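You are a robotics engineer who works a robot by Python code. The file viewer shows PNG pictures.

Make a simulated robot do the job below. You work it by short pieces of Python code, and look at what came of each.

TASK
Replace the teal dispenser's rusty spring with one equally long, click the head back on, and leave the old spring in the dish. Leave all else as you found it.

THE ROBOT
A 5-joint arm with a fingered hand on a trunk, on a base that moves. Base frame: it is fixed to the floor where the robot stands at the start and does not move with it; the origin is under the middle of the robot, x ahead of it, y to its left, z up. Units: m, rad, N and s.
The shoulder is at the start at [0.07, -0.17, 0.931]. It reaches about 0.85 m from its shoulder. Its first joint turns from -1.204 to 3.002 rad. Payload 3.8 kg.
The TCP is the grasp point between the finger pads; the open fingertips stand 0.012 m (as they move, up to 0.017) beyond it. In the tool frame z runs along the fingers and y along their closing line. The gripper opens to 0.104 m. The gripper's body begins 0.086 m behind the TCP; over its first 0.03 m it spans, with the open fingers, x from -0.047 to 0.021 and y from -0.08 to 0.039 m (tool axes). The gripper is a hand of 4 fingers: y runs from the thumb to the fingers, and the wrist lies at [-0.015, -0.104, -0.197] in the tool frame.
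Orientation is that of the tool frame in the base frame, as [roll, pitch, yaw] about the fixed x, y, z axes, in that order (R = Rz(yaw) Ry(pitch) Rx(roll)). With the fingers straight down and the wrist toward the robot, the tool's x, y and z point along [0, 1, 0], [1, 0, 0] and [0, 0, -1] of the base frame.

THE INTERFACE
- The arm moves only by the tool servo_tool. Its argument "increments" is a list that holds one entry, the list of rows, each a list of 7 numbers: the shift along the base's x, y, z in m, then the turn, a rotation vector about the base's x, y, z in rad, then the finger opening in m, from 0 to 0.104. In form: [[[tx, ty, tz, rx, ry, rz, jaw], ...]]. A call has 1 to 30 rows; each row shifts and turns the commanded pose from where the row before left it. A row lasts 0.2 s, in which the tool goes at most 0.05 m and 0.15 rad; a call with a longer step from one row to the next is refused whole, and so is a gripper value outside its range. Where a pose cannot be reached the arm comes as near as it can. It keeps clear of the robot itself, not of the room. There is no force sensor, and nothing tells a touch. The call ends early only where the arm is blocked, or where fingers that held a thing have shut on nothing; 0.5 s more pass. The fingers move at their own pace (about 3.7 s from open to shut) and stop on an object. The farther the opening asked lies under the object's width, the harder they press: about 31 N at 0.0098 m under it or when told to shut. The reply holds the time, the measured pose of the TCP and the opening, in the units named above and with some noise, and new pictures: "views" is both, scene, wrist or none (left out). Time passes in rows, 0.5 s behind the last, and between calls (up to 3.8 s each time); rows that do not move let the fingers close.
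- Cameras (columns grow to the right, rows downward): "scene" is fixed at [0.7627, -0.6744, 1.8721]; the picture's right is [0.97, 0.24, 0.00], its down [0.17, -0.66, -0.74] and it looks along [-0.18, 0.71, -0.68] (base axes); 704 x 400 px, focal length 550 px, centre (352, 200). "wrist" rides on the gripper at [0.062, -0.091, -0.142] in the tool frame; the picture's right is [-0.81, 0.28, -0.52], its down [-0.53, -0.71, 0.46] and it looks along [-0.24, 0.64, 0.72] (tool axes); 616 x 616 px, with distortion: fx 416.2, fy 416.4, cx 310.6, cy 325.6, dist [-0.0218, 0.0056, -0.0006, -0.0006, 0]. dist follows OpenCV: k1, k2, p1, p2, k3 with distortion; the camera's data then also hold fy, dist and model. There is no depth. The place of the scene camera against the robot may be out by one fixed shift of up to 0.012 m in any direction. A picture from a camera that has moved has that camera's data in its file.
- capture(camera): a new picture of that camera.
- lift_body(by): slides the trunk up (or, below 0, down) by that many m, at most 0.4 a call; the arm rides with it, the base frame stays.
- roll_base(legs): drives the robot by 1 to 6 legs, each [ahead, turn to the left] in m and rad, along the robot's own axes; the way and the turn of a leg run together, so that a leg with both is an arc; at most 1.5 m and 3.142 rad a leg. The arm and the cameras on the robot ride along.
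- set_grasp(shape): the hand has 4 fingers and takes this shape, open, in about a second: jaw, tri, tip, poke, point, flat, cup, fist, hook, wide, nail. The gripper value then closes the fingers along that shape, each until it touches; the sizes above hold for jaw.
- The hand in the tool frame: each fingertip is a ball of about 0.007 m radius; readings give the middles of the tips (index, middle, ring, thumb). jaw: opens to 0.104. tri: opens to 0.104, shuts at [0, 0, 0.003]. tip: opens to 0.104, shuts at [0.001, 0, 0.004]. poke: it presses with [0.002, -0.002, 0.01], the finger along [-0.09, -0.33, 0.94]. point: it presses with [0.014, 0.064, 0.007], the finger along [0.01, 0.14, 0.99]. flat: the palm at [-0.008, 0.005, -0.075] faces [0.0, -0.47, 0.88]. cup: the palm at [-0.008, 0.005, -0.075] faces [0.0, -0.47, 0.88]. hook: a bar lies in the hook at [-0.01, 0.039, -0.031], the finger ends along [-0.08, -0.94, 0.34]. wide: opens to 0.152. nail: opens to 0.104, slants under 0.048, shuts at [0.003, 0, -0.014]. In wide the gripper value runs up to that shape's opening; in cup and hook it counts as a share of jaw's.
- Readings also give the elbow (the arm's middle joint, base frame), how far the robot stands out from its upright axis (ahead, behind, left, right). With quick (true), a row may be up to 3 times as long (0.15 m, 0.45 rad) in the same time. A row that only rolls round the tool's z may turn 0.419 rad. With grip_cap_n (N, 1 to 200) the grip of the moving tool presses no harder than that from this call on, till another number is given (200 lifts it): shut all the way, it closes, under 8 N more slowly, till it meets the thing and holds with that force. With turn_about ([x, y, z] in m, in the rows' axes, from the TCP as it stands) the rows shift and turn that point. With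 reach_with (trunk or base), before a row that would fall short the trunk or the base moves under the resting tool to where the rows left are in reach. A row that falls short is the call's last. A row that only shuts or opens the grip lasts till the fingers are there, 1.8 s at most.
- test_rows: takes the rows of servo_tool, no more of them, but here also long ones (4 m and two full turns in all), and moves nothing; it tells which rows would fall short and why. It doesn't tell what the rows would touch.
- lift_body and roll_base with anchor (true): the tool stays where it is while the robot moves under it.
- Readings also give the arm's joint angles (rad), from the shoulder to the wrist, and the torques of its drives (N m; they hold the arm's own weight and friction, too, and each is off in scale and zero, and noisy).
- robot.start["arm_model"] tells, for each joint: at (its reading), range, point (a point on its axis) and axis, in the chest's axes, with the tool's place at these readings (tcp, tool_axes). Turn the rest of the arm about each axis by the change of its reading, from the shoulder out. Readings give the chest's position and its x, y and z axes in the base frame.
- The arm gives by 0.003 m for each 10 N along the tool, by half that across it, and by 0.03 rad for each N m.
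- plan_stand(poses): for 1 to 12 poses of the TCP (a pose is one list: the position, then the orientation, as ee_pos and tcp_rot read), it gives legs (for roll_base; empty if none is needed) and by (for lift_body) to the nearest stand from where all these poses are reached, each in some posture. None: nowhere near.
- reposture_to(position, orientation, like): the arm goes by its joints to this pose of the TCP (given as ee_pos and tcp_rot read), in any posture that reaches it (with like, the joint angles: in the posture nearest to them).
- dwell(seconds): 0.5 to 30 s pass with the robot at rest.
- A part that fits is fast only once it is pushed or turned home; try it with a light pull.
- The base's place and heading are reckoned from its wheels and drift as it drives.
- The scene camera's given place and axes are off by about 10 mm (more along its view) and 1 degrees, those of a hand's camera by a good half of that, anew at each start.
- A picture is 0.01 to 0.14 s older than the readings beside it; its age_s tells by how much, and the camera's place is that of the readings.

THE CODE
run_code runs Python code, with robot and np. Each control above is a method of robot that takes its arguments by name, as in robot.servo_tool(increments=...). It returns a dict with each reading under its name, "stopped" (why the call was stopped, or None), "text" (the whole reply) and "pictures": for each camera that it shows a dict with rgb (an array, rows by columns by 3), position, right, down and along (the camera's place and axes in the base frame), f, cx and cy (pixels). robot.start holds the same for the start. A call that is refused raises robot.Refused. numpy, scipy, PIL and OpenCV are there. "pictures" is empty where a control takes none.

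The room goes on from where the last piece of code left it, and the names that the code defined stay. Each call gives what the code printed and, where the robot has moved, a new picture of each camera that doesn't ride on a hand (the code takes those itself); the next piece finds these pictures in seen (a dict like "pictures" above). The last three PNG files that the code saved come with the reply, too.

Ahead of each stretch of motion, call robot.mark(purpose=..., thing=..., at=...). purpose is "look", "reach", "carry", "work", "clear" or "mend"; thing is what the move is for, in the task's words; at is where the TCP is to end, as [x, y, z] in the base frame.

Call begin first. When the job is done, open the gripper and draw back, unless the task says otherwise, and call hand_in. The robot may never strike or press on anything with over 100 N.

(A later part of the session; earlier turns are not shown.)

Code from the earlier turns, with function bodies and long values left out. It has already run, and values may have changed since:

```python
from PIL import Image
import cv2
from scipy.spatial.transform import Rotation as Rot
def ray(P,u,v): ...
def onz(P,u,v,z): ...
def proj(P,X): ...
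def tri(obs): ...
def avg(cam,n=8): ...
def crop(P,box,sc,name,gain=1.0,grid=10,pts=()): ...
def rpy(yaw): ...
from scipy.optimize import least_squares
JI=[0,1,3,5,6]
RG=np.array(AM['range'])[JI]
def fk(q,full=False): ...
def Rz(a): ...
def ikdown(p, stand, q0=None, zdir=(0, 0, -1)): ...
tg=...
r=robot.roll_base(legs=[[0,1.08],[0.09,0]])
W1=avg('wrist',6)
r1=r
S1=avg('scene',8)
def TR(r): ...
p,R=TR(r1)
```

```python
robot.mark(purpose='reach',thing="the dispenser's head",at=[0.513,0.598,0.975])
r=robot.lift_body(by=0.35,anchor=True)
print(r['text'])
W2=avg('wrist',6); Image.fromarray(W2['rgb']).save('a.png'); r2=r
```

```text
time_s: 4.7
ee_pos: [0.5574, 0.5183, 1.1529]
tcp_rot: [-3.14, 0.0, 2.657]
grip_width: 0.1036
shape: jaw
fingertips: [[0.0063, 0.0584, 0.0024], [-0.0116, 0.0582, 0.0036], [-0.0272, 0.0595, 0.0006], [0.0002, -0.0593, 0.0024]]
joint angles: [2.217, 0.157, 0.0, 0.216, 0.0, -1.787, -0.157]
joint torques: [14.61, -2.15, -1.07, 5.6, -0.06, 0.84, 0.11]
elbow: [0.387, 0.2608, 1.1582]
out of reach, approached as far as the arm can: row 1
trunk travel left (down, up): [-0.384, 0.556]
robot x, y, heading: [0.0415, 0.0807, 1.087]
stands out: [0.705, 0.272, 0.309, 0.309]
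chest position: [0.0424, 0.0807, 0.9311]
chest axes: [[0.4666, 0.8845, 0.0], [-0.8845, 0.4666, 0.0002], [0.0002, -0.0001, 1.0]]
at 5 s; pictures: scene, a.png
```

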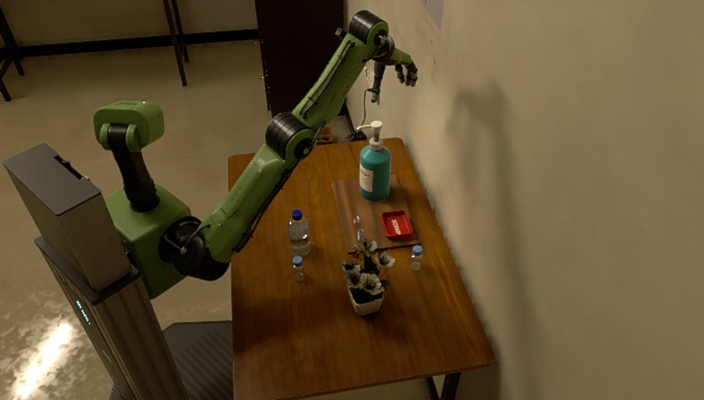

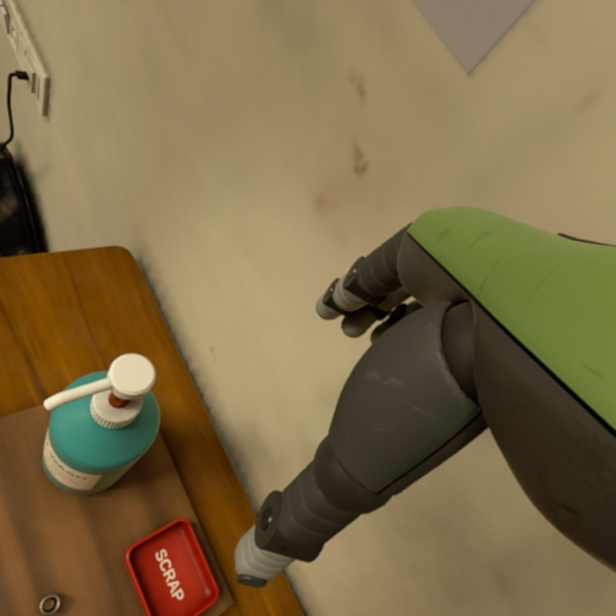

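```python
a=onz(W2,108,383,0.974);b=onz(W2,57,399.5,0.974);print(a,b,np.degrees(np.arctan2(*(a-b)[[1,0]])))
print('cap dia',np.linalg.norm(onz(W2,108,374,0.98)-onz(W2,154,374,0.98)))
ps=[robot.capture(camera='wrist') for i in range(10)]
print(ps[0].keys())
print(np.array([np.r_[p['pictures']['wrist']['position'],p['pictures']['wrist']['along']] for p in ps]))
def stand_of(r):
    c=r['chest position'];ax=r['chest axes'][0];return (c[0],c[1],c[2],np.arctan2(ax[1],ax[0]))
def ik_y(p,stand,yaw,q0=None):
    # pinch line level at heading yaw; tilt about it is what the arm gives
    C=np.array(stand[:3]);H=Rz(stand[3]); pl=H.T@(np.array(p)-C); yl=H.T@np.array([np.cos(yaw),np.sin(yaw),0])
    def f(q):
        a,R=fk(q); return np.r_[a-pl,0.3*(R[:,1]-yl)]
    r=least_squares(f,q0 if q0 is not None else [0.8,0,1.0,-1.2,0],bounds=(RG[:,0],RG[:,1]))
    a,R,pts=fk(r.x,True);R=H@R
    return dict(q=r.x,err=np.linalg.norm(r.fun),tilt=np.degrees(np.arcsin(-R[2,0])),R=R,elbow=H@pts[2]+C,wrist=H@pts[3]+C)
st=stand_of(r2)
for h in (0.931,1.28):
  for yaw in (62,72,77,82):
    for z in (1.07,0.975):
        k=ik_y((0.513,0.597,z),(st[0],st[1],h,st[3]),np.radians(yaw));print(h,yaw,z,k['q'],round(k['err'],4),round(k['tilt'],1),k['elbow'])
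```

```text
[0.4984 0.5908 0.974 ] [0.4672 0.5764 0.974 ] 24.781694463075713
cap dia 0.03277041874402217
dict_keys(['stopped', 'text', 'taken', 'pictures'])
[[ 0.4609  0.4678  1.2946  0.516   0.4557 -0.7253]
 [ 0.4609  0.4678  1.2946  0.516   0.4557 -0.7253]
 [ 0.4609  0.4678  1.2946  0.516   0.4557 -0.7253]
 [ 0.4609  0.4678  1.2946  0.516   0.4557 -0.7253]
 [ 0.4609  0.4678  1.2946  0.516   0.4557 -0.7253]
 [ 0.4609  0.4678  1.2946  0.516   0.4557 -0.7253]
 [ 0.4609  0.4678  1.2946  0.516   0.4557 -0.7253]
 [ 0.4609  0.4678  1.2946  0.516   0.4557 -0.7253]
 [ 0.4609  0.4678  1.2946  0.516   0.4557 -0.7253]
 [ 0.4609  0.4678  1.2946  0.516   0.4557 -0.7253]]
0.931 62 1.07 [ 1.8343  0.0317  0.7188 -1.9071 -0.0344] 0.0 0.7 [0.3836 0.3415 1.0481]
0.931 62 0.975 [ 1.5027  0.0326  1.1412 -1.9979 -0.0367] 0.0 1.4 [0.3935 0.3596 0.9375]
0.931 72 1.07 [ 1.8312  0.0196  0.7271 -1.8995 -0.2391] 0.0 8.1 [0.3802 0.3438 1.0471]
0.931 72 0.975 [ 1.5     0.0201  1.1484 -1.9883 -0.2405] 0.0 8.5 [0.3898 0.3617 0.9366]
0.931 77 1.07 [ 1.8163  0.0133  0.7612 -1.9037 -0.3424] 0.0 11.9 [0.3791 0.3463 1.0423]
0.931 77 0.975 [ 1.4909  0.0136  1.1686 -1.9843 -0.3433] 0.0 12.2 [0.3879 0.3628 0.9335]
0.931 82 1.07 [ 1.7932  0.0068  0.8139 -1.9115 -0.447 ] 0.0 16.0 [0.3783 0.3496 1.0349]
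0.931 82 0.975 [ 1.4762  0.007   1.2006 -1.9803 -0.4475] 0.0 16.2 [0.3859 0.3638 0.9285]
1.28 62 1.07 [ 0.8829  0.033   1.4759 -1.7127 -0.028 ] 0.0 2.2 [0.3659 0.3068 1.0875]
1.28 62 0.975 [ 0.7235  0.0318  1.4141 -1.4916 -0.0224] 0.0 2.1 [0.3496 0.2767 1.0453]
1.28 72 1.07 [ 0.8792  0.0204  1.4826 -1.7002 -0.235 ] 0.0 9.0 [0.3618 0.3082 1.0864]
1.28 72 0.975 [ 0.7195  0.0196  1.4204 -1.4785 -0.2316] 0.0 8.9 [0.3455 0.2779 1.0443]
1.28 77 1.07 [ 0.8705  0.0138  1.4961 -1.69   -0.3395] 0.0 12.5 [0.359  0.3078 1.0839]
1.28 77 0.975 [ 0.7106  0.0133  1.4328 -1.4668 -0.3371] 0.0 12.5 [0.3427 0.2771 1.0421]
1.28 82 1.07 [ 0.8568  0.0071  1.5169 -1.6763 -0.4454] 0.0 16.3 [0.3558 0.3064 1.0801]
1.28 82 0.975 [ 0.6964  0.0068  1.4516 -1.4506 -0.4442] 0.0 16.3 [0.3391 0.2751 1.0386]
at 5 s; pictures: none, as the robot has not moved
```

```python
def qof(r): return np.array(r['joint angles'])[JI]
ST=np.array([0.0424,0.0805,0.931,1.0853])
def fkw(q,st=None):
    st=ST if st is None else st
    a,R=fk(q);H=Rz(st[3]);return H@a+st[:3],H@R
def rows_from(poses,jaws):
    rows=[]
    for (p0,R0),(p1,R1),j in zip(poses[:-1],poses[1:],jaws):
        rows.append([*map(float,p1-p0),*map(float,Rot.from_matrix(R1@R0.T).as_rotvec()),float(j)])
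    return rows
def ease(n): 
    t=np.arange(n+1)/n; return t*t*(3-2*t)
print(fkw(qof(r2)))
k=ik_y((0.513,0.597,1.06),ST,np.radians(78)); qh=k['q'].copy(); qh[1]=0; print(qh,fkw(qh))
q0=np.array([2.216,0.157,0.2165,-1.787,-0.157])
poses=[fkw(q0+(qh-q0)*s) for s in ease(7)]
rows=rows_from(poses,np.linspace(0.098,0.064,7));print(np.array(rows))
print(robot.test_rows(increments=[rows])['text'])
```

```text
(array([0.5583, 0.5189, 1.1534]), array([[-0.8844,  0.4667,  0.0002],
       [ 0.4667,  0.8844,  0.0002],
       [-0.0001,  0.0002, -1.    ]]))
[ 1.772   0.      0.8284 -1.9226 -0.3632] (array([0.5066, 0.6004, 1.06  ]), array([[-0.9559,  0.1966,  0.2184],
       [ 0.1915,  0.9805, -0.0444],
       [-0.2229, -0.0007, -0.9749]]))
[[-0.0015  0.0057 -0.0038 -0.0058 -0.0142  0.0138  0.098 ]
 [-0.0047  0.0143 -0.0107 -0.0144 -0.0353  0.0369  0.0923]
 [-0.0083  0.0182 -0.0164 -0.0181 -0.0453  0.0536  0.0867]
 [-0.0113  0.0177 -0.0201 -0.0172 -0.045   0.0618  0.081 ]
 [-0.0122  0.0139 -0.0202 -0.0132 -0.0371  0.0592  0.0753]
 [-0.0099  0.0086 -0.0156 -0.008  -0.0245  0.0443  0.0697]
 [-0.0041  0.0029 -0.0062 -0.0027 -0.0089  0.0174  0.064 ]]
every row is in reach
fingertips at the last pose, as now bent (base frame): [[0.513, 0.658, 1.055], [0.529, 0.656, 1.058], [0.545, 0.653, 1.066], [0.495, 0.542, 1.058]]
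at 5 s; pictures: scene
```

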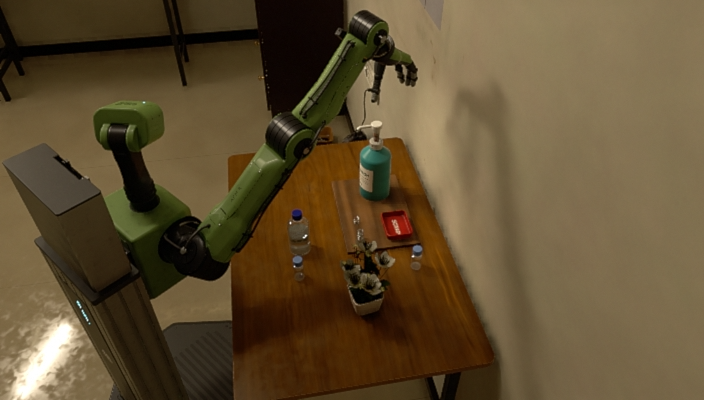

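```python
robot.mark(purpose='reach',thing="the dispenser's head",at=[0.513,0.598,0.975])
r=robot.set_grasp(shape='tri');print(r['text']);LOG=[r1,r2,r]
r=robot.servo_tool(increments=[rows],views='wrist');print(r['text']);LOG.append(r);r3=r
CMD=poses[-1]
W3=avg('wrist',6); Image.fromarray(W3['rgb']).save('a.png')
p,R=TR(r);P=r['pictures']['wrist']
print(R.T@(P['position']-p),R.T@P['right'],R.T@P['down'],R.T@P['along'])
print(fkw(qof(r)),CMD)
```

```text
time_s: 5.5
ee_pos: [0.5574, 0.5182, 1.153]
tcp_rot: [-3.14, 0.0, 2.657]
grip_width: 0.1018
shape: tri
fingertips: [[0.0085, 0.0581, 0.003], [-0.0091, 0.059, 0.0033], [-0.0258, -0.0079, -0.0521], [-0.0002, -0.0602, 0.0021]]
joint angles: [2.217, 0.157, 0.0, 0.216, 0.0, -1.787, -0.157]
joint torques: [14.5, -2.02, -1.0, 5.64, -0.06, 0.79, 0.09]
elbow: [0.387, 0.2608, 1.1582]
trunk travel left (down, up): [-0.384, 0.556]
robot x, y, heading: [0.0415, 0.0807, 1.087]
stands out: [0.705, 0.272, 0.309, 0.309]
chest position: [0.0424, 0.0807, 0.9311]
chest axes: [[0.4666, 0.8845, 0.0], [-0.8845, 0.4666, 0.0002], [0.0002, 0.0, 1.0]]
time_s: 7.5
ee_pos: [0.5063, 0.6004, 1.0592]
tcp_rot: [-3.138, 0.223, 2.943]
grip_width: 0.0652
shape: tri
fingertips: [[0.0083, 0.0389, 0.0043], [-0.0086, 0.0388, 0.0041], [-0.0248, -0.0069, -0.0549], [0.0003, -0.0393, 0.0031]]
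joint angles: [1.772, 0.0, 0.0, 0.829, 0.0, -1.925, -0.361]
joint torques: [17.4, -0.52, -0.88, 4.31, -0.11, 0.91, 0.14]
elbow: [0.3779, 0.3526, 1.0285]
joints allow a turn about the tool's z of: [0.0, 0.0]
trunk travel left (down, up): [-0.384, 0.556]
robot x, y, heading: [0.0415, 0.0807, 1.087]
stands out: [0.746, 0.272, 0.309, 0.309]
chest position: [0.0424, 0.0808, 0.9311]
chest axes: [[0.4667, 0.8844, -0.0001], [-0.8844, 0.4667, 0.0001], [0.0002, 0.0, 1.0]]
[ 0.063  -0.0914 -0.1411] [-0.8102  0.2731 -0.5186] [-0.5324 -0.7128  0.4565] [-0.2449  0.646   0.723 ]
(array([0.5063, 0.6   , 1.0599]), array([[-0.956 ,  0.1983,  0.2163],
       [ 0.1929,  0.9801, -0.0457],
       [-0.2211, -0.002 , -0.9753]])) (array([0.5066, 0.6004, 1.06  ]), array([[-0.9559,  0.1966,  0.2184],
       [ 0.1915,  0.9805, -0.0444],
       [-0.2229, -0.0007, -0.9749]]))
at 7 s; pictures: scene, a.png
```

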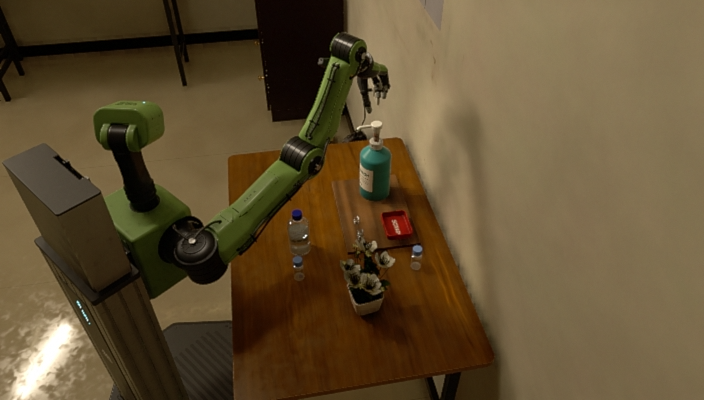

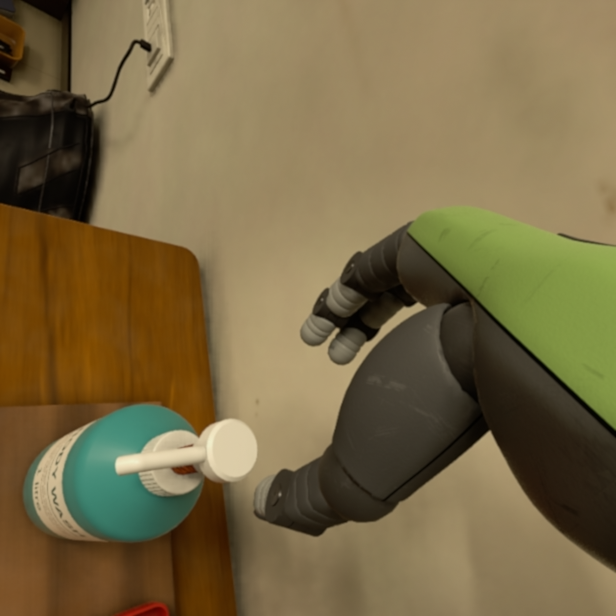

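```python
r=robot.lift_body(by=0.35,anchor=True);print(r['text']);LOG.append(r);r4=r
W4=avg('wrist',8)
p,R=TR(r);P=W4
print(R.T@(P['position']-p),R.T@P['right'],R.T@P['down'],R.T@P['along'])
for rr,P in((r1,W1),(r2,W2)):
    p_,R_=TR(rr);print(R_.T@(P['position']-p_),R_.T@P['right'],R_.T@P['down'],R_.T@P['along'])
crop(W4,(100,290,380,560),4,'a.png',1.2,20,pts=[p+R@np.array(t) for t in r['fingertips']])
crop(W4,(110,405,270,505),7,'b.png',1.0,10)
```

```text
time_s: 11.0
ee_pos: [0.5066, 0.5995, 1.0594]
tcp_rot: [-3.138, 0.223, 2.943]
grip_width: 0.0643
shape: tri
fingertips: [[0.0083, 0.0389, 0.0043], [-0.0086, 0.0388, 0.0041], [-0.0248, -0.0069, -0.0549], [0.0001, -0.0395, 0.003]]
joint angles: [1.491, 0.0, 0.0, 1.171, 0.0, -1.984, -0.361]
joint torques: [17.8, -0.11, -0.91, 3.96, -0.12, 0.86, 0.09]
elbow: [0.3846, 0.3639, 1.0147]
out of reach, approached as far as the arm can: row 1
trunk travel left (down, up): [-0.467, 0.473]
robot x, y, heading: [0.0415, 0.0807, 1.087]
stands out: [0.746, 0.272, 0.309, 0.309]
chest position: [0.0428, 0.08, 1.0149]
chest axes: [[0.4666, 0.8844, -0.0001], [-0.8844, 0.4666, 0.0001], [0.0001, 0.0, 1.0]]
[ 0.0632 -0.0914 -0.1409] [-0.8104  0.2744 -0.5176] [-0.5324 -0.7133  0.4556] [-0.2442  0.6449  0.7243]
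[ 0.0643 -0.0904 -0.1412] [-0.8108  0.2744 -0.5169] [-0.5321 -0.7135  0.4558] [-0.2437  0.6447  0.7246]
[ 0.0619 -0.0899 -0.1416] [-0.8106  0.2742 -0.5174] [-0.5321 -0.7135  0.4557] [-0.2443  0.6448  0.7243]
at 11 s; pictures: scene, a.png, b.png
```

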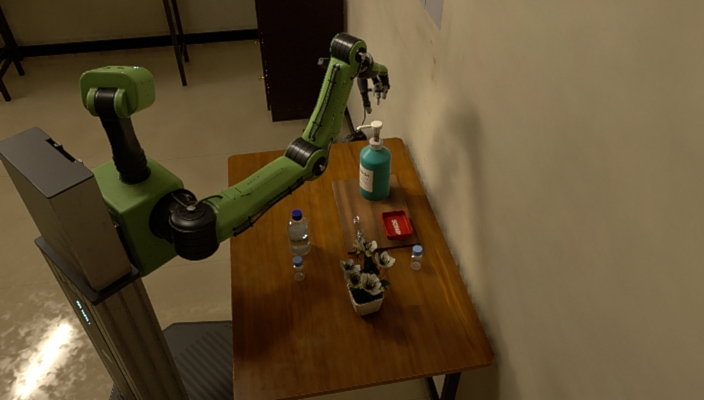

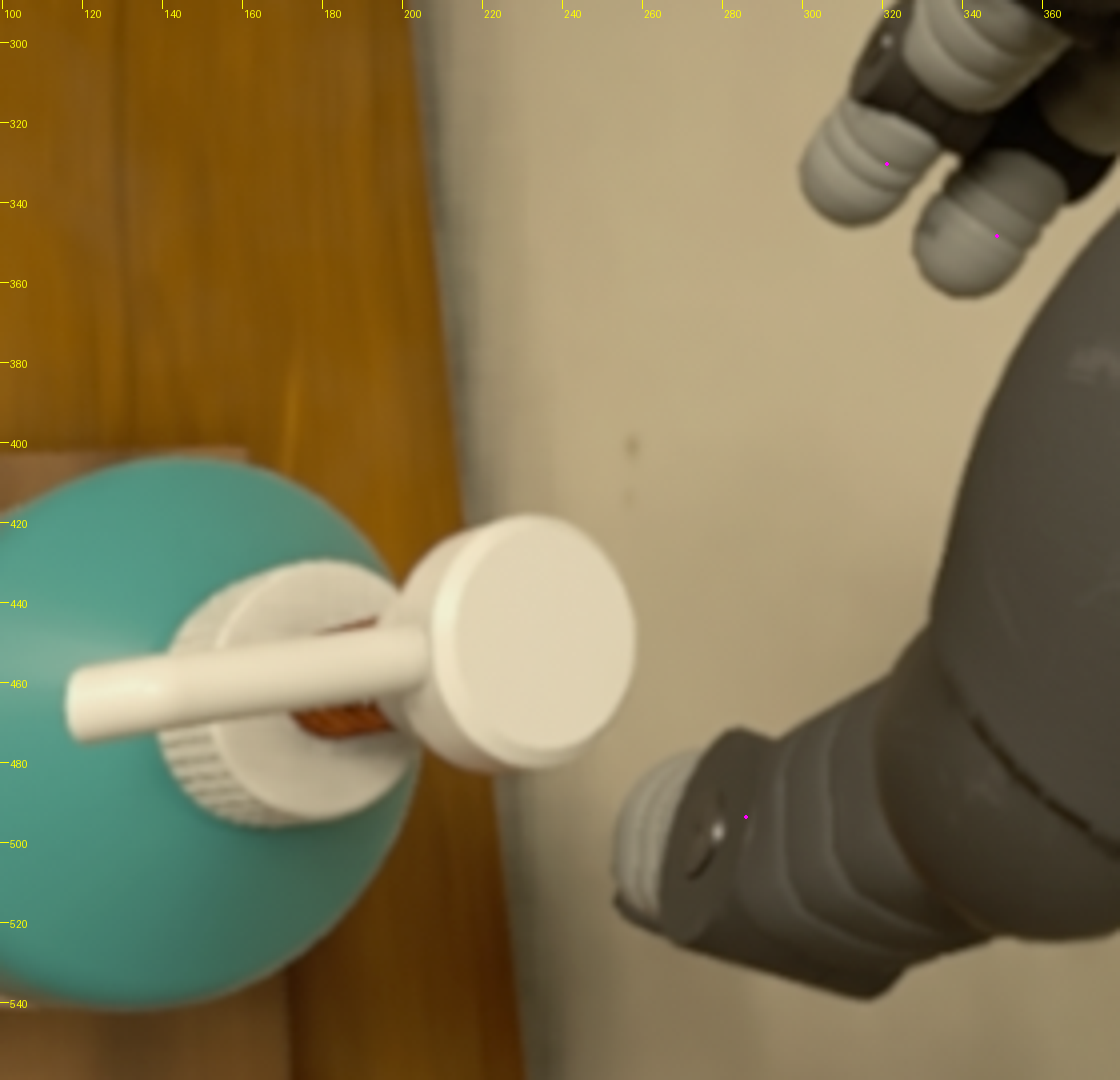

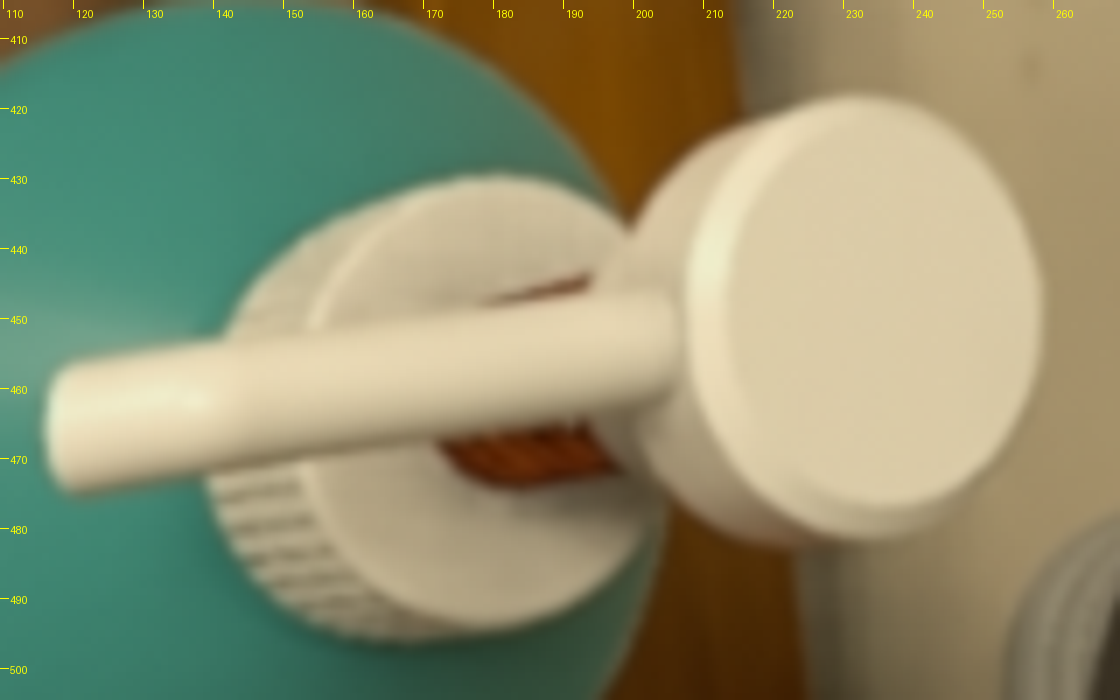

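```python
ST=np.array([0.0426,0.0804,1.0149,1.0853])
q0=qof(r4)
def ik_pose(p,R,st,q0):
    def f(q):
        a,Rr=fkw(q,st);return np.r_[a-p,0.3*Rot.from_matrix(Rr@R.T).as_rotvec()]
    s=least_squares(f,q0);return s.x,np.linalg.norm(s.fun)
left=Rz(ST[3])@np.array([0,1,0.])
R1=Rot.from_rotvec(-0.06*left).as_matrix()@CMD[1]; p1=CMD[0]+[0,0,-0.03]
for h in (1.015,1.05,1.1,1.15,1.2,1.28):
    print(h,ik_pose(p1,R1,np.r_[ST[:2],h,ST[3]],q0))
poses=[(CMD[0]+(p1-CMD[0])*s,Rot.from_rotvec(-0.06*s*left).as_matrix()@CMD[1]) for s in (0,.5,1)]
r=robot.servo_tool(increments=[rows_from(poses,[0.06,0.056])]);CMD=poses[-1];LOG.append(r);print(r['text'])
r=robot.lift_body(by=0.27,anchor=True);print(r['text']);LOG.append(r);r5=r
W5=avg('wrist',8)
p,R=TR(r)
crop(W5,(100,290,380,560),4,'a.png',1.2,20,pts=[p+R@np.array(t) for t in r['fingertips']])
```

```text
1.015 (array([ 1.3669, -0.0004,  1.3321, -1.9613, -0.363 ]), np.float64(9.31648709770291e-05))
1.05 (array([ 1.2725, -0.0004,  1.4048, -1.9395, -0.363 ]), np.float64(0.00010181774825418843))
1.1 (array([ 1.1444, -0.0004,  1.4827, -1.8893, -0.363 ]), np.float64(0.00011246495022254125))
1.15 (array([ 1.024 , -0.0004,  1.5325, -1.8187, -0.3631]), np.float64(0.00012100979010440087))
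1.2 (array([ 0.9123, -0.0004,  1.5555, -1.7301, -0.3631]), np.float64(0.0001273751921169506))
1.28 (array([ 0.7563, -0.0004,  1.5376, -1.5561, -0.3632]), np.float64(0.00013298717180412487))
time_s: 11.9
ee_pos: [0.506, 0.5997, 1.0283]
tcp_rot: [3.084, 0.241, 2.931]
grip_width: 0.0473
shape: tri
fingertips: [[0.0076, 0.0328, 0.0037], [-0.0083, 0.0305, 0.0035], [-0.025, -0.0066, -0.0573], [0.0008, -0.0258, 0.002]]
joint angles: [1.363, 0.0, 0.0, 1.335, 0.0, -1.963, -0.361]
joint torques: [16.88, -0.15, -0.84, 4.27, -0.16, 0.77, 0.2]
elbow: [0.3823, 0.3596, 0.9725]
joints allow a turn about the tool's z of: [0.0, 0.0]
trunk travel left (down, up): [-0.467, 0.473]
robot x, y, heading: [0.0415, 0.0808, 1.087]
stands out: [0.74, 0.272, 0.309, 0.309]
chest position: [0.0428, 0.08, 1.015]
chest axes: [[0.4666, 0.8845, -0.0001], [-0.8845, 0.4666, 0.0001], [0.0001, 0.0, 1.0]]
time_s: 16.0
ee_pos: [0.5072, 0.6011, 1.0262]
tcp_rot: [3.085, 0.239, 2.932]
grip_width: 0.0545
shape: tri
fingertips: [[0.0079, 0.0351, 0.004], [-0.0097, 0.0343, 0.0031], [-0.0247, -0.0068, -0.0563], [0.0001, -0.0356, 0.0033]]
joint angles: [1.161, -0.002, 0.0, 1.47, 0.0, -1.897, -0.361]
joint torques: [16.58, -0.1, -0.78, 4.77, -0.07, 0.84, 0.13]
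elbow: [0.373, 0.3491, 0.9846]
out of reach, approached as far as the arm can: row 1
trunk travel left (down, up): [-0.544, 0.396]
robot x, y, heading: [0.0415, 0.0807, 1.087]
stands out: [0.743, 0.272, 0.309, 0.309]
chest position: [0.0425, 0.0808, 1.091]
chest axes: [[0.4666, 0.8844, -0.0001], [-0.8844, 0.4666, 0.0001], [0.0001, 0.0, 1.0]]
at 16 s; pictures: scene, a.png
```

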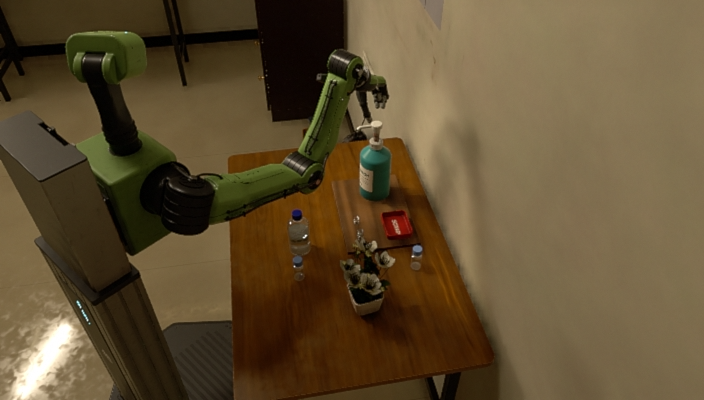

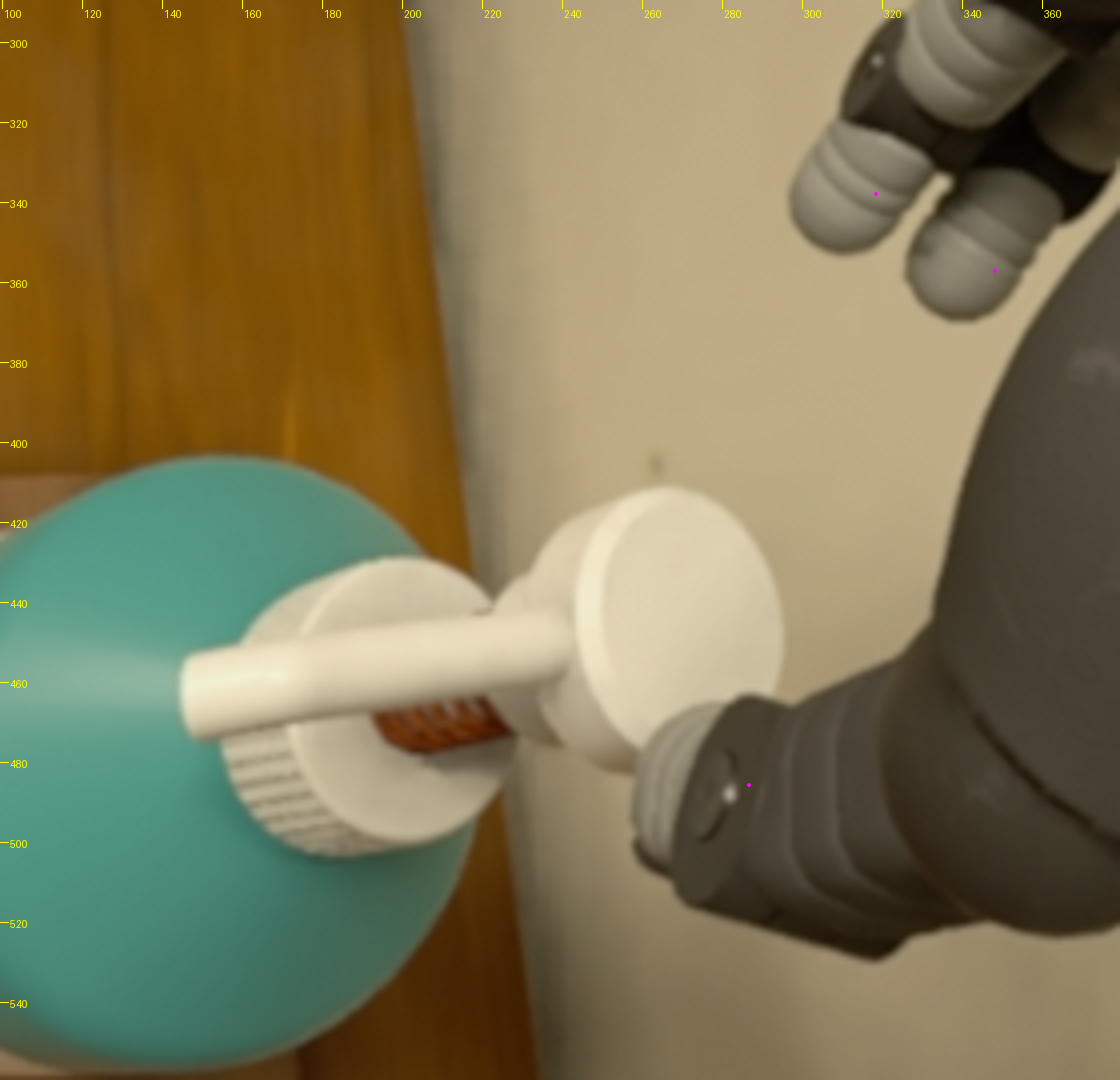

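```python
MP=np.array([0.0622,-0.0909,-0.1418]); MR=np.array([[-0.8106,0.2742,-0.5175],[-0.5322,-0.7133,0.4559],[-0.2441,0.645,0.7241]]).T
U,_,Vt=np.linalg.svd(MR);MR=U@Vt
K=np.array([[416.2,0,310.6],[0,416.4,325.6],[0,0,1]]);DIST=np.array(W5['dist'])
def best_pose(r,P=None):
    p,R=TR(r); st=np.array([0.0426,0.0805,0.5472-r['trunk travel left (down, up)'][0],1.0853]); st[2]=0.5*(st[2]+r['chest position'][2])
    p2,R2=fkw(qof(r),st); ps=[p,p2];Rs=[R,R2]
    if P is not None:
        Rc=np.array([P['right'],P['down'],P['along']]).T; R3=Rc@MR.T; Rs.append(R3)
    Rm=Rot.from_matrix(np.array(Rs)).mean().as_matrix()
    if P is not None: ps.append(P['position']-Rm@MP)
    return np.mean(ps,0),Rm,np.array(ps)
V={}
def reg(n,r,P):
    p,R,ps=best_pose(r,P);V[n]=dict(rgb=P['rgb'],p=p,R=R,r=r);print(n,p,(ps-p).round(4).tolist())
reg(2,r2,W2);reg(3,r3,W3);reg(4,r4,W4);reg(5,r5,W5)
CAL=np.zeros(6)
def cam(n,cal=None,dp=np.zeros(6)):
    cal=CAL if cal is None else cal; v=V[n]
    R=Rot.from_rotvec(dp[3:]).as_matrix()@v['R']
    Rc=R@MR@Rot.from_rotvec(cal[3:]).as_matrix()
    return dict(rgb=v['rgb'],position=v['p']+dp[:3]+R@(MP+cal[:3]),right=Rc[:,0],down=Rc[:,1],along=Rc[:,2],f=416.2,fy=416.4,cx=310.6,cy=325.6,dist=DIST)
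def projN(P,X):
    q=np.atleast_2d(X)-P['position'];z=q@P['along'];x=q@P['right']/z;y=q@P['down']/z
    if 'dist' not in P: return np.c_[P['cx']+P['f']*x,P['cy']+P['f']*y]
    k1,k2,p1,p2,_=P['dist'];r2=x*x+y*y;d=1+k1*r2+k2*r2*r2
    return np.c_[P['cx']+P['f']*(x*d+2*p1*x*y+p2*(r2+2*x*x)),P['cy']+P['fy']*(y*d+p1*(r2+2*y*y)+2*p2*x*y)]
sift=cv2.SIFT_create(contrastThreshold=0.008)
def match(a,b,tol=0.008):
    ka,da=sift.detectAndCompute(cv2.cvtColor(V[a]['rgb'],cv2.COLOR_RGB2GRAY),None)
    kb,db=sift.detectAndCompute(cv2.cvtColor(V[b]['rgb'],cv2.COLOR_RGB2GRAY),None)
    out=[];A=cam(a);B=cam(b);seenp=set()
    for m,n in cv2.BFMatcher().knnMatch(da,db,k=2):
        if m.distance<0.7*n.distance:
            ua=np.array(ka[m.queryIdx].pt)-0.25;ub=np.array(kb[m.trainIdx].pt)-0.25
            if np.linalg.norm(ua-ub)<1.0 or tuple(ua) in seenp: continue
            seenp.add(tuple(ua))
            X,e=tri([(A,*ua),(B,*ub)]);d=(X-A['position'])@A['along']
            if 0.2<d<3 and e[0]/d<tol: out.append((a,ua,b,ub,X))
    return out
M=match(2,4)+match(4,5)+match(2,5)
for m in M: print(m[0],m[1].round(),m[2],m[3].round(),m[4])
```

```text
4 [ 54. 400.] 5 [ 46. 406.] [0.4592 0.6536 0.7409]
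4 [ 57. 504.] 5 [ 59. 524.] [0.4706 0.5566 0.8696]
4 [ 58. 113.] 5 [ 42. 116.] [0.2523 1.3331 0.3679]
4 [ 58. 310.] 5 [ 50. 308.] [0.4234 0.7332 0.7517]
4 [ 59. 510.] 5 [ 59. 524.] [0.4772 0.5569 0.849 ]
4 [ 59. 544.] 5 [ 54. 564.] [0.5059 0.5398 0.7737]
4 [59. 22.] 5 [42. 28.] [0.0474 1.9505 0.0848]
4 [ 60. 492.] 5 [ 61. 504.] [0.4699 0.5656 0.8638]
4 [ 60. 151.] 5 [ 44. 154.] [0.2978 1.2392 0.3724]
4 [ 60. 353.] 5 [ 52. 355.] [0.4435 0.694  0.7497]
4 [ 61. 129.] 5 [ 45. 133.] [0.2712 1.3214 0.3424]
4 [ 61. 451.] 5 [ 60. 458.] [0.4628 0.5922 0.8488]
4 [ 61. 520.] 5 [ 61. 535.] [0.4826 0.552  0.8431]
4 [ 61. 454.] 5 [ 61. 461.] [0.4632 0.5898 0.8524]
4 [ 62. 406.] 5 [ 55. 412.] [0.4642 0.6448 0.761 ]
4 [ 62. 107.] 5 [ 46. 110.] [0.2513 1.3498 0.3728]
4 [ 63. 103.] 5 [ 47. 105.] [0.2477 1.3592 0.3766]
4 [63. 28.] 5 [45. 34.] [0.0812 1.8668 0.14  ]
4 [ 63. 174.] 5 [ 47. 178.] [0.3207 1.2525 0.299 ]
4 [64. 96.] 5 [49. 99.] [0.2443 1.3632 0.3901]
4 [ 65. 532.] 5 [ 63. 549.] [0.4948 0.5468 0.8167]
4 [66. 91.] 5 [50. 94.] [0.2334 1.4177 0.3547]
4 [ 67. 442.] 5 [ 68. 448.] [0.4632 0.5976 0.8546]
4 [ 67. 144.] 5 [ 52. 147.] [0.3026 1.2549 0.3876]
4 [ 68. 108.] 5 [ 54. 111.] [0.2634 1.3436 0.3892]
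4 [69. 89.] 5 [52. 91.] [0.2359 1.4134 0.3709]
4 [71. 95.] 5 [55. 98.] [0.2469 1.4065 0.3648]
4 [ 71. 440.] 5 [ 72. 445.] [0.465  0.6005 0.8522]
4 [ 74. 193.] 5 [ 61. 192.] [0.3704 1.001  0.5824]
4 [ 76. 531.] 5 [ 78. 547.] [0.493  0.5472 0.8487]
4 [76. 89.] 5 [62. 92.] [0.2564 1.3801 0.4137]
4 [ 78. 147.] 5 [ 63. 151.] [0.3188 1.2816 0.3693]
4 [ 78. 139.] 5 [ 63. 142.] [0.3111 1.2875 0.3857]
4 [ 79. 377.] 5 [ 73. 381.] [0.4682 0.6796 0.7486]
4 [ 83. 102.] 5 [ 68. 105.] [0.2771 1.3768 0.3963]
4 [ 84. 273.] 5 [ 79. 273.] [0.4297 0.7958 0.7306]
4 [ 84. 193.] 5 [ 71. 190.] [0.3812 0.9854 0.6154]
4 [85. 95.] 5 [70. 99.] [0.2699 1.4127 0.3846]
4 [ 85. 427.] 5 [ 87. 431.] [0.4703 0.6115 0.8526]
4 [ 86. 183.] 5 [ 72. 181.] [0.3759 1.0095 0.6074]
4 [87. 83.] 5 [72. 85.] [0.2631 1.4169 0.4156]
4 [88. 97.] 5 [ 73. 100.] [0.2771 1.4093 0.3896]
4 [ 88. 371.] 5 [ 81. 371.] [0.4637 0.6721 0.7944]
4 [ 88. 118.] 5 [ 74. 122.] [0.2939 1.4325 0.3158]
4 [ 89. 537.] 5 [ 95. 554.] [0.499  0.5446 0.8616]
4 [ 91. 152.] 5 [ 77. 155.] [0.3466 1.2467 0.4166]
4 [ 92. 113.] 5 [ 78. 117.] [0.3017 1.377  0.3866]
4 [ 92. 100.] 5 [ 77. 104.] [0.2872 1.4051 0.3923]
4 [ 92. 379.] 5 [ 87. 384.] [0.4805 0.6832 0.7473]
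4 [ 95. 109.] 5 [ 80. 112.] [0.3039 1.3621 0.4163]
4 [100. 119.] 5 [ 86. 124.] [0.3191 1.4043 0.3604]
4 [103. 113.] 5 [ 88. 117.] [0.316  1.415  0.3724]
4 [122. 524.] 5 [131. 534.] [0.5125 0.5564 0.8726]
4 [123. 201.] 5 [112. 197.] [0.4253 0.9479 0.6925]
4 [125. 253.] 5 [121. 251.] [0.4547 0.8412 0.7402]
4 [129. 237.] 5 [125. 235.] [0.4509 0.866  0.7386]
4 [130. 137.] 5 [115. 142.] [0.3882 1.4399 0.3382]
4 [131. 550.] 5 [131. 566.] [0.5728 0.5476 0.7525]
4 [135.  41.] 5 [126.  42.] [0.3186 1.2978 0.6612]
4 [138. 379.] 5 [136. 384.] [0.5249 0.7054 0.7387]
4 [139.  38.] 5 [130.  39.] [0.3204 1.3097 0.6638]
4 [140. 348.] 5 [137. 350.] [0.5099 0.7338 0.7519]
4 [141. 474.] 5 [157. 477.] [0.4941 0.5791 0.925 ]
4 [142. 478.] 5 [159. 483.] [0.4973 0.5775 0.9213]
4 [145.  52.] 5 [135.  53.] [0.3369 1.321  0.6428]
4 [146.  46.] 5 [137.  46.] [0.3358 1.3028 0.6664]
4 [147. 399.] 5 [145. 401.] [0.5275 0.6761 0.7774]
4 [147. 447.] 5 [166. 445.] [0.4846 0.59   0.945 ]
4 [147.  10.] 5 [138.  12.] [0.3021 1.4053 0.6584]
4 [148.  92.] 5 [139.  94.] [0.3767 1.2635 0.6193]
4 [149.   6.] 5 [139.   9.] [0.2978 1.4378 0.6477]
4 [151. 490.] 5 [168. 497.] [0.505  0.5727 0.9208]
4 [153.  49.] 5 [145.  50.] [0.3475 1.3062 0.6696]
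4 [153.  88.] 5 [145.  89.] [0.3805 1.2638 0.6349]
4 [156. 458.] 5 [175. 458.] [0.4933 0.5869 0.9404]
4 [156. 496.] 5 [179. 505.] [0.5002 0.5662 0.9435]
4 [158.  56.] 5 [150.  57.] [0.36   1.2858 0.6783]
4 [161.  55.] 5 [154.  56.] [0.3645 1.2713 0.6934]
4 [163. 538.] 5 [165. 557.] [0.6087 0.5624 0.7371]
4 [166.  51.] 5 [159.  51.] [0.3676 1.2738 0.7046]
4 [170.  61.] 5 [162.  62.] [0.3798 1.2767 0.6924]
4 [180. 522.] 5 [188. 540.] [0.583  0.5705 0.8154]
4 [206. 464.] 5 [241. 462.] [0.5005 0.58   0.9893]
4 [316. 311.] 5 [314. 316.] [0.7836 0.9686 0.7064]
4 [318. 303.] 5 [315. 307.] [0.777  0.9806 0.7142]
4 [321. 310.] 5 [319. 314.] [0.781  0.9635 0.7211]
4 [324. 274.] 5 [324. 278.] [0.7345 0.986  0.7732]
4 [325. 293.] 5 [322. 298.] [0.7947 1.0153 0.709 ]
4 [325. 323.] 5 [322. 327.] [0.8113 0.9619 0.7006]
4 [327. 285.] 5 [325. 290.] [0.7765 1.0111 0.7332]
4 [328. 286.] 5 [325. 290.] [0.7852 1.0205 0.7248]
4 [329. 332.] 5 [327. 337.] [0.8207 0.9433 0.7059]
4 [331. 346.] 5 [329. 352.] [0.8379 0.9254 0.6975]
4 [333. 285.] 5 [330. 290.] [0.7888 1.0177 0.7355]
4 [336. 325.] 5 [335. 330.] [0.8187 0.9495 0.7253]
4 [336. 325.] 5 [335. 330.] [0.8231 0.9544 0.7207]
4 [336. 330.] 5 [335. 336.] [0.8345 0.9531 0.7108]
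4 [338. 336.] 5 [336. 341.] [0.8362 0.9405 0.7141]
4 [340. 285.] 5 [338. 288.] [0.7721 0.9894 0.7724]
4 [341. 301.] 5 [340. 304.] [0.7851 0.9657 0.766 ]
4 [343. 323.] 5 [342. 327.] [0.8193 0.948  0.7428]
4 [349. 315.] 5 [347. 319.] [0.8188 0.9607 0.7545]
4 [351. 293.] 5 [348. 295.] [0.8056 0.998  0.7666]
4 [352. 265.] 5 [350. 268.] [0.7688 1.0172 0.8   ]
4 [357. 255.] 5 [355. 260.] [0.8052 1.0821 0.7753]
4 [361. 277.] 5 [360. 279.] [0.7819 0.9946 0.812 ]
4 [362. 304.] 5 [360. 307.] [0.8238 0.979  0.7778]
4 [363. 248.] 5 [360. 252.] [0.7844 1.0646 0.8069]
4 [364. 236.] 5 [364. 239.] [0.7568 1.0534 0.8359]
4 [365. 281.] 5 [363. 282.] [0.7849 0.9855 0.8167]
4 [365. 300.] 5 [364. 303.] [0.8154 0.974  0.7939]
4 [368. 346.] 5 [366. 350.] [0.8964 0.9436 0.7347]
4 [369. 264.] 5 [368. 266.] [0.7739 1.0051 0.8341]
4 [369. 256.] 5 [368. 257.] [0.7635 1.0108 0.8424]
4 [370. 333.] 5 [369. 337.] [0.8772 0.9549 0.7548]
4 [372. 325.] 5 [368. 327.] [0.8827 0.9803 0.751 ]
4 [373. 267.] 5 [372. 268.] [0.7764 0.997  0.8404]
4 [378. 284.] 5 [382. 283.] [0.7348 0.908  0.8906]
4 [382. 247.] 5 [368. 257.] [1.5064 1.9962 0.2314]
4 [383. 320.] 5 [381. 324.] [0.9098 1.002  0.757 ]
4 [386. 328.] 5 [383. 332.] [0.9093 0.9803 0.7645]
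4 [388. 291.] 5 [387. 293.] [0.8424 0.9994 0.8218]
4 [390. 313.] 5 [388. 317.] [0.9069 1.008  0.776 ]
4 [395. 385.] 5 [396. 386.] [0.8692 0.8312 0.8195]
4 [404. 313.] 5 [402. 315.] [0.8831 0.9743 0.8243]
4 [410. 303.] 5 [408. 306.] [0.902  1.0095 0.8235]
4 [414. 244.] 5 [412. 242.] [0.7865 1.0139 0.912 ]
4 [422. 219.] 5 [420. 219.] [0.7864 1.0588 0.9278]
4 [454. 447.] 5 [449. 451.] [1.2728 0.8813 0.6844]
4 [468. 385.] 5 [467. 384.] [0.9716 0.8595 0.8859]
4 [476. 330.] 5 [476. 328.] [0.9222 0.9209 0.9324]
4 [487. 444.] 5 [486. 451.] [1.293  0.8786 0.7595]
4 [496. 393.] 5 [494. 393.] [1.0562 0.8786 0.8924]
4 [537. 274.] 5 [539. 274.] [0.9152 0.9712 1.0389]
2 [  7. 204.] 5 [ 54. 162.] [0.3141 1.277  0.3283]
2 [  7. 183.] 5 [ 63. 142.] [0.306  1.3303 0.3435]
2 [ 10. 190.] 5 [ 63. 151.] [0.3151 1.3117 0.3392]
2 [10. 75.] 5 [126.  42.] [0.3148 1.3295 0.6417]
2 [13. 71.] 5 [130.  39.] [0.3169 1.3393 0.6461]
2 [14. 33.] 5 [143.   8.] [0.2997 1.4563 0.6455]
2 [ 21. 184.] 5 [ 77. 149.] [0.3336 1.344  0.3364]
2 [22. 75.] 5 [137.  46.] [0.3327 1.3359 0.6465]
2 [23. 82.] 5 [135.  53.] [0.3355 1.326  0.6403]
2 [23. 81.] 5 [135.  53.] [0.335  1.3329 0.636 ]
2 [ 24. 217.] 5 [ 65. 182.] [0.351  1.2672 0.3059]
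2 [ 24. 369.] 5 [ 34. 357.] [0.433  0.6942 0.7322]
2 [ 26. 342.] 5 [ 50. 324.] [0.4305 0.7279 0.7362]
2 [ 29. 410.] 5 [ 21. 415.] [0.4455 0.6418 0.7376]
2 [32. 35.] 5 [163.  14.] [0.3376 1.3911 0.6988]
2 [34. 75.] 5 [150.  50.] [0.3527 1.3267 0.6634]
2 [ 37. 364.] 5 [ 52. 355.] [0.4452 0.7024 0.7317]
2 [41. 75.] 5 [159.  51.] [0.3669 1.3016 0.688 ]
2 [ 43. 254.] 5 [ 67. 218.] [0.3988 1.1738 0.3092]
2 [ 43. 118.] 5 [139.  94.] [0.3751 1.302  0.5924]
2 [ 46. 111.] 5 [145.  89.] [0.3784 1.3081 0.6053]
2 [48. 82.] 5 [162.  62.] [0.3788 1.2978 0.6802]
2 [ 84. 496.] 5 [ 54. 564.] [0.5093 0.5412 0.7622]
2 [ 93. 338.] 5 [127. 344.] [0.5032 0.7471 0.7293]
at 16 s; pictures: none, as the robot has not moved
```

```python
from scipy.ndimage import map_coordinates,gaussian_filter
def circ(c,r,a,Rm=np.eye(3)): 
    a=np.atleast_1d(a);return np.array(c)+r*np.c_[np.cos(a),np.sin(a),0*a]@Rm.T
def edge_pts(rgb,uv,nrm,w=3,sign=0,thr=4):
    im=gaussian_filter(rgb.astype(float),(0.6,0.6,0));out=[]
    ts=np.arange(-w,w+.01,0.1)
    for p,n in zip(uv,nrm):
        q=p+ts[:,None]*n
        prof=np.stack([map_coordinates(im[...,c],[q[:,1],q[:,0]],order=3,prefilter=False) for c in range(3)],1)
        g=np.gradient(prof,0.1,axis=0)
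        m=np.linalg.norm(g,axis=1) if sign==0 else sign*g.sum(1)/1.73
        i=m.argmax()
        if 0<i<len(ts)-1 and m[i]>thr: out.append(q[i])
    return np.array(out).reshape(-1,2)
def circ_edges(P,c,r,a0,a1,n=20,w=3,sign=0,Rm=np.eye(3)):
    # angles relative to the direction away from the camera
    d=np.array(c)-P['position'];a=np.arctan2(d[1],d[0])+np.radians(np.linspace(a0,a1,n))
    uv=projN(P,circ(c,r,a,Rm));t=projN(P,circ(c,r,a+1e-3,Rm))-uv;t/=np.linalg.norm(t,axis=1)[:,None]
    nr=np.c_[t[:,1],-t[:,0]];nr*=np.sign(((uv-projN(P,c))*nr).sum(1))[:,None]
    return edge_pts(P['rgb'],uv,nr,w,sign)
def raysN(P,uv):
    uv=np.array(uv,float).reshape(-1,2)
    if 'dist' in P: xy=cv2.undistortPoints(uv[:,None],K,DIST)[:,0]
    else: xy=(uv-[P['cx'],P['cy']])/P['f']
    return P['along']+xy[:,:1]*P['right']+xy[:,1:]*P['down']
def circ_res(P,c,r,uv,Rm=np.eye(3)):
    d=raysN(P,uv);n=Rm[:,2];X=P['position']+d*(((np.array(c)-P['position'])@n)/(d@n))[:,None]
    L=(X-c)@Rm;a=np.arctan2(L[:,1],L[:,0])
    u=projN(P,circ(c,r,a,Rm));t=projN(P,circ(c,r,a+1e-3,Rm))-u;t/=np.linalg.norm(t,axis=1)[:,None]
    return (uv-u)[:,0]*t[:,1]-(uv-u)[:,1]*t[:,0]
def ball(rgb,c,r,a0,a1):
    c=np.array(c,float)
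    for it in range(2):
        a=np.radians(np.linspace(a0,a1,25));n=np.c_[np.cos(a),np.sin(a)]
        e=edge_pts(rgb,c+r*n,n,3)
        s=least_squares(lambda x:np.linalg.norm(e-x[:2],axis=1)-x[2],[*c,r],loss='soft_l1',f_scale=.3);c=s.x[:2];r=s.x[2]
    return c,r
print(ball(W4['rgb'],(313,332.5),13.5,50,200),ball(W4['rgb'],(341.5,350),13.5,40,190))
print(ball(W5['rgb'],(310.5,339.5),13.5,50,200),ball(W5['rgb'],(339.5,356),13.5,40,190))
capc={2:(131.3,372.7),4:(235.8,447.5),5:(272.3,444)}; colc={2:(116.5,399.5),4:(179,462),5:(200.5,464)}
ct,e=tri([(cam(n),*u) for n,u in capc.items()]);print(ct,e)
cc,e=tri([(cam(n),*u) for n,u in colc.items()]);print(cc,e)
E={}
for n,box,f in((2,(70,340,170,440),'a.png'),(4,(130,400,270,510),'b.png'),(5,(150,400,305,515),'c.png')):
    P=cam(n);c1=onz(P,*capc[n],ct[2]);c2=onz(P,*colc[n],cc[2])
    a=np.arange(0,6.28,0.15)
    crop(P,box,7,f,1.0,10,pts=list(circ(c1,0.0148,a))+list(circ(c1-[0,0,0.0015],0.016,a))+list(circ(c2,0.02,a)))
```

```text
(array([313.1962, 332.4952]), np.float64(13.955467010989544)) (array([341.3612, 350.4743]), np.float64(13.907154936000326))
(array([310.8083, 339.1476]), np.float64(14.16518612252377)) (array([340.0436, 355.6813]), np.float64(14.321758088794285))
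[0.5104 0.5904 0.997 ] [0.0005, 0.0003, 0.0004]
[0.5099 0.5898 0.9377] [0.0011, 0.0009, 0.0003]
at 16 s; pictures: a.png, b.png, c.png
```

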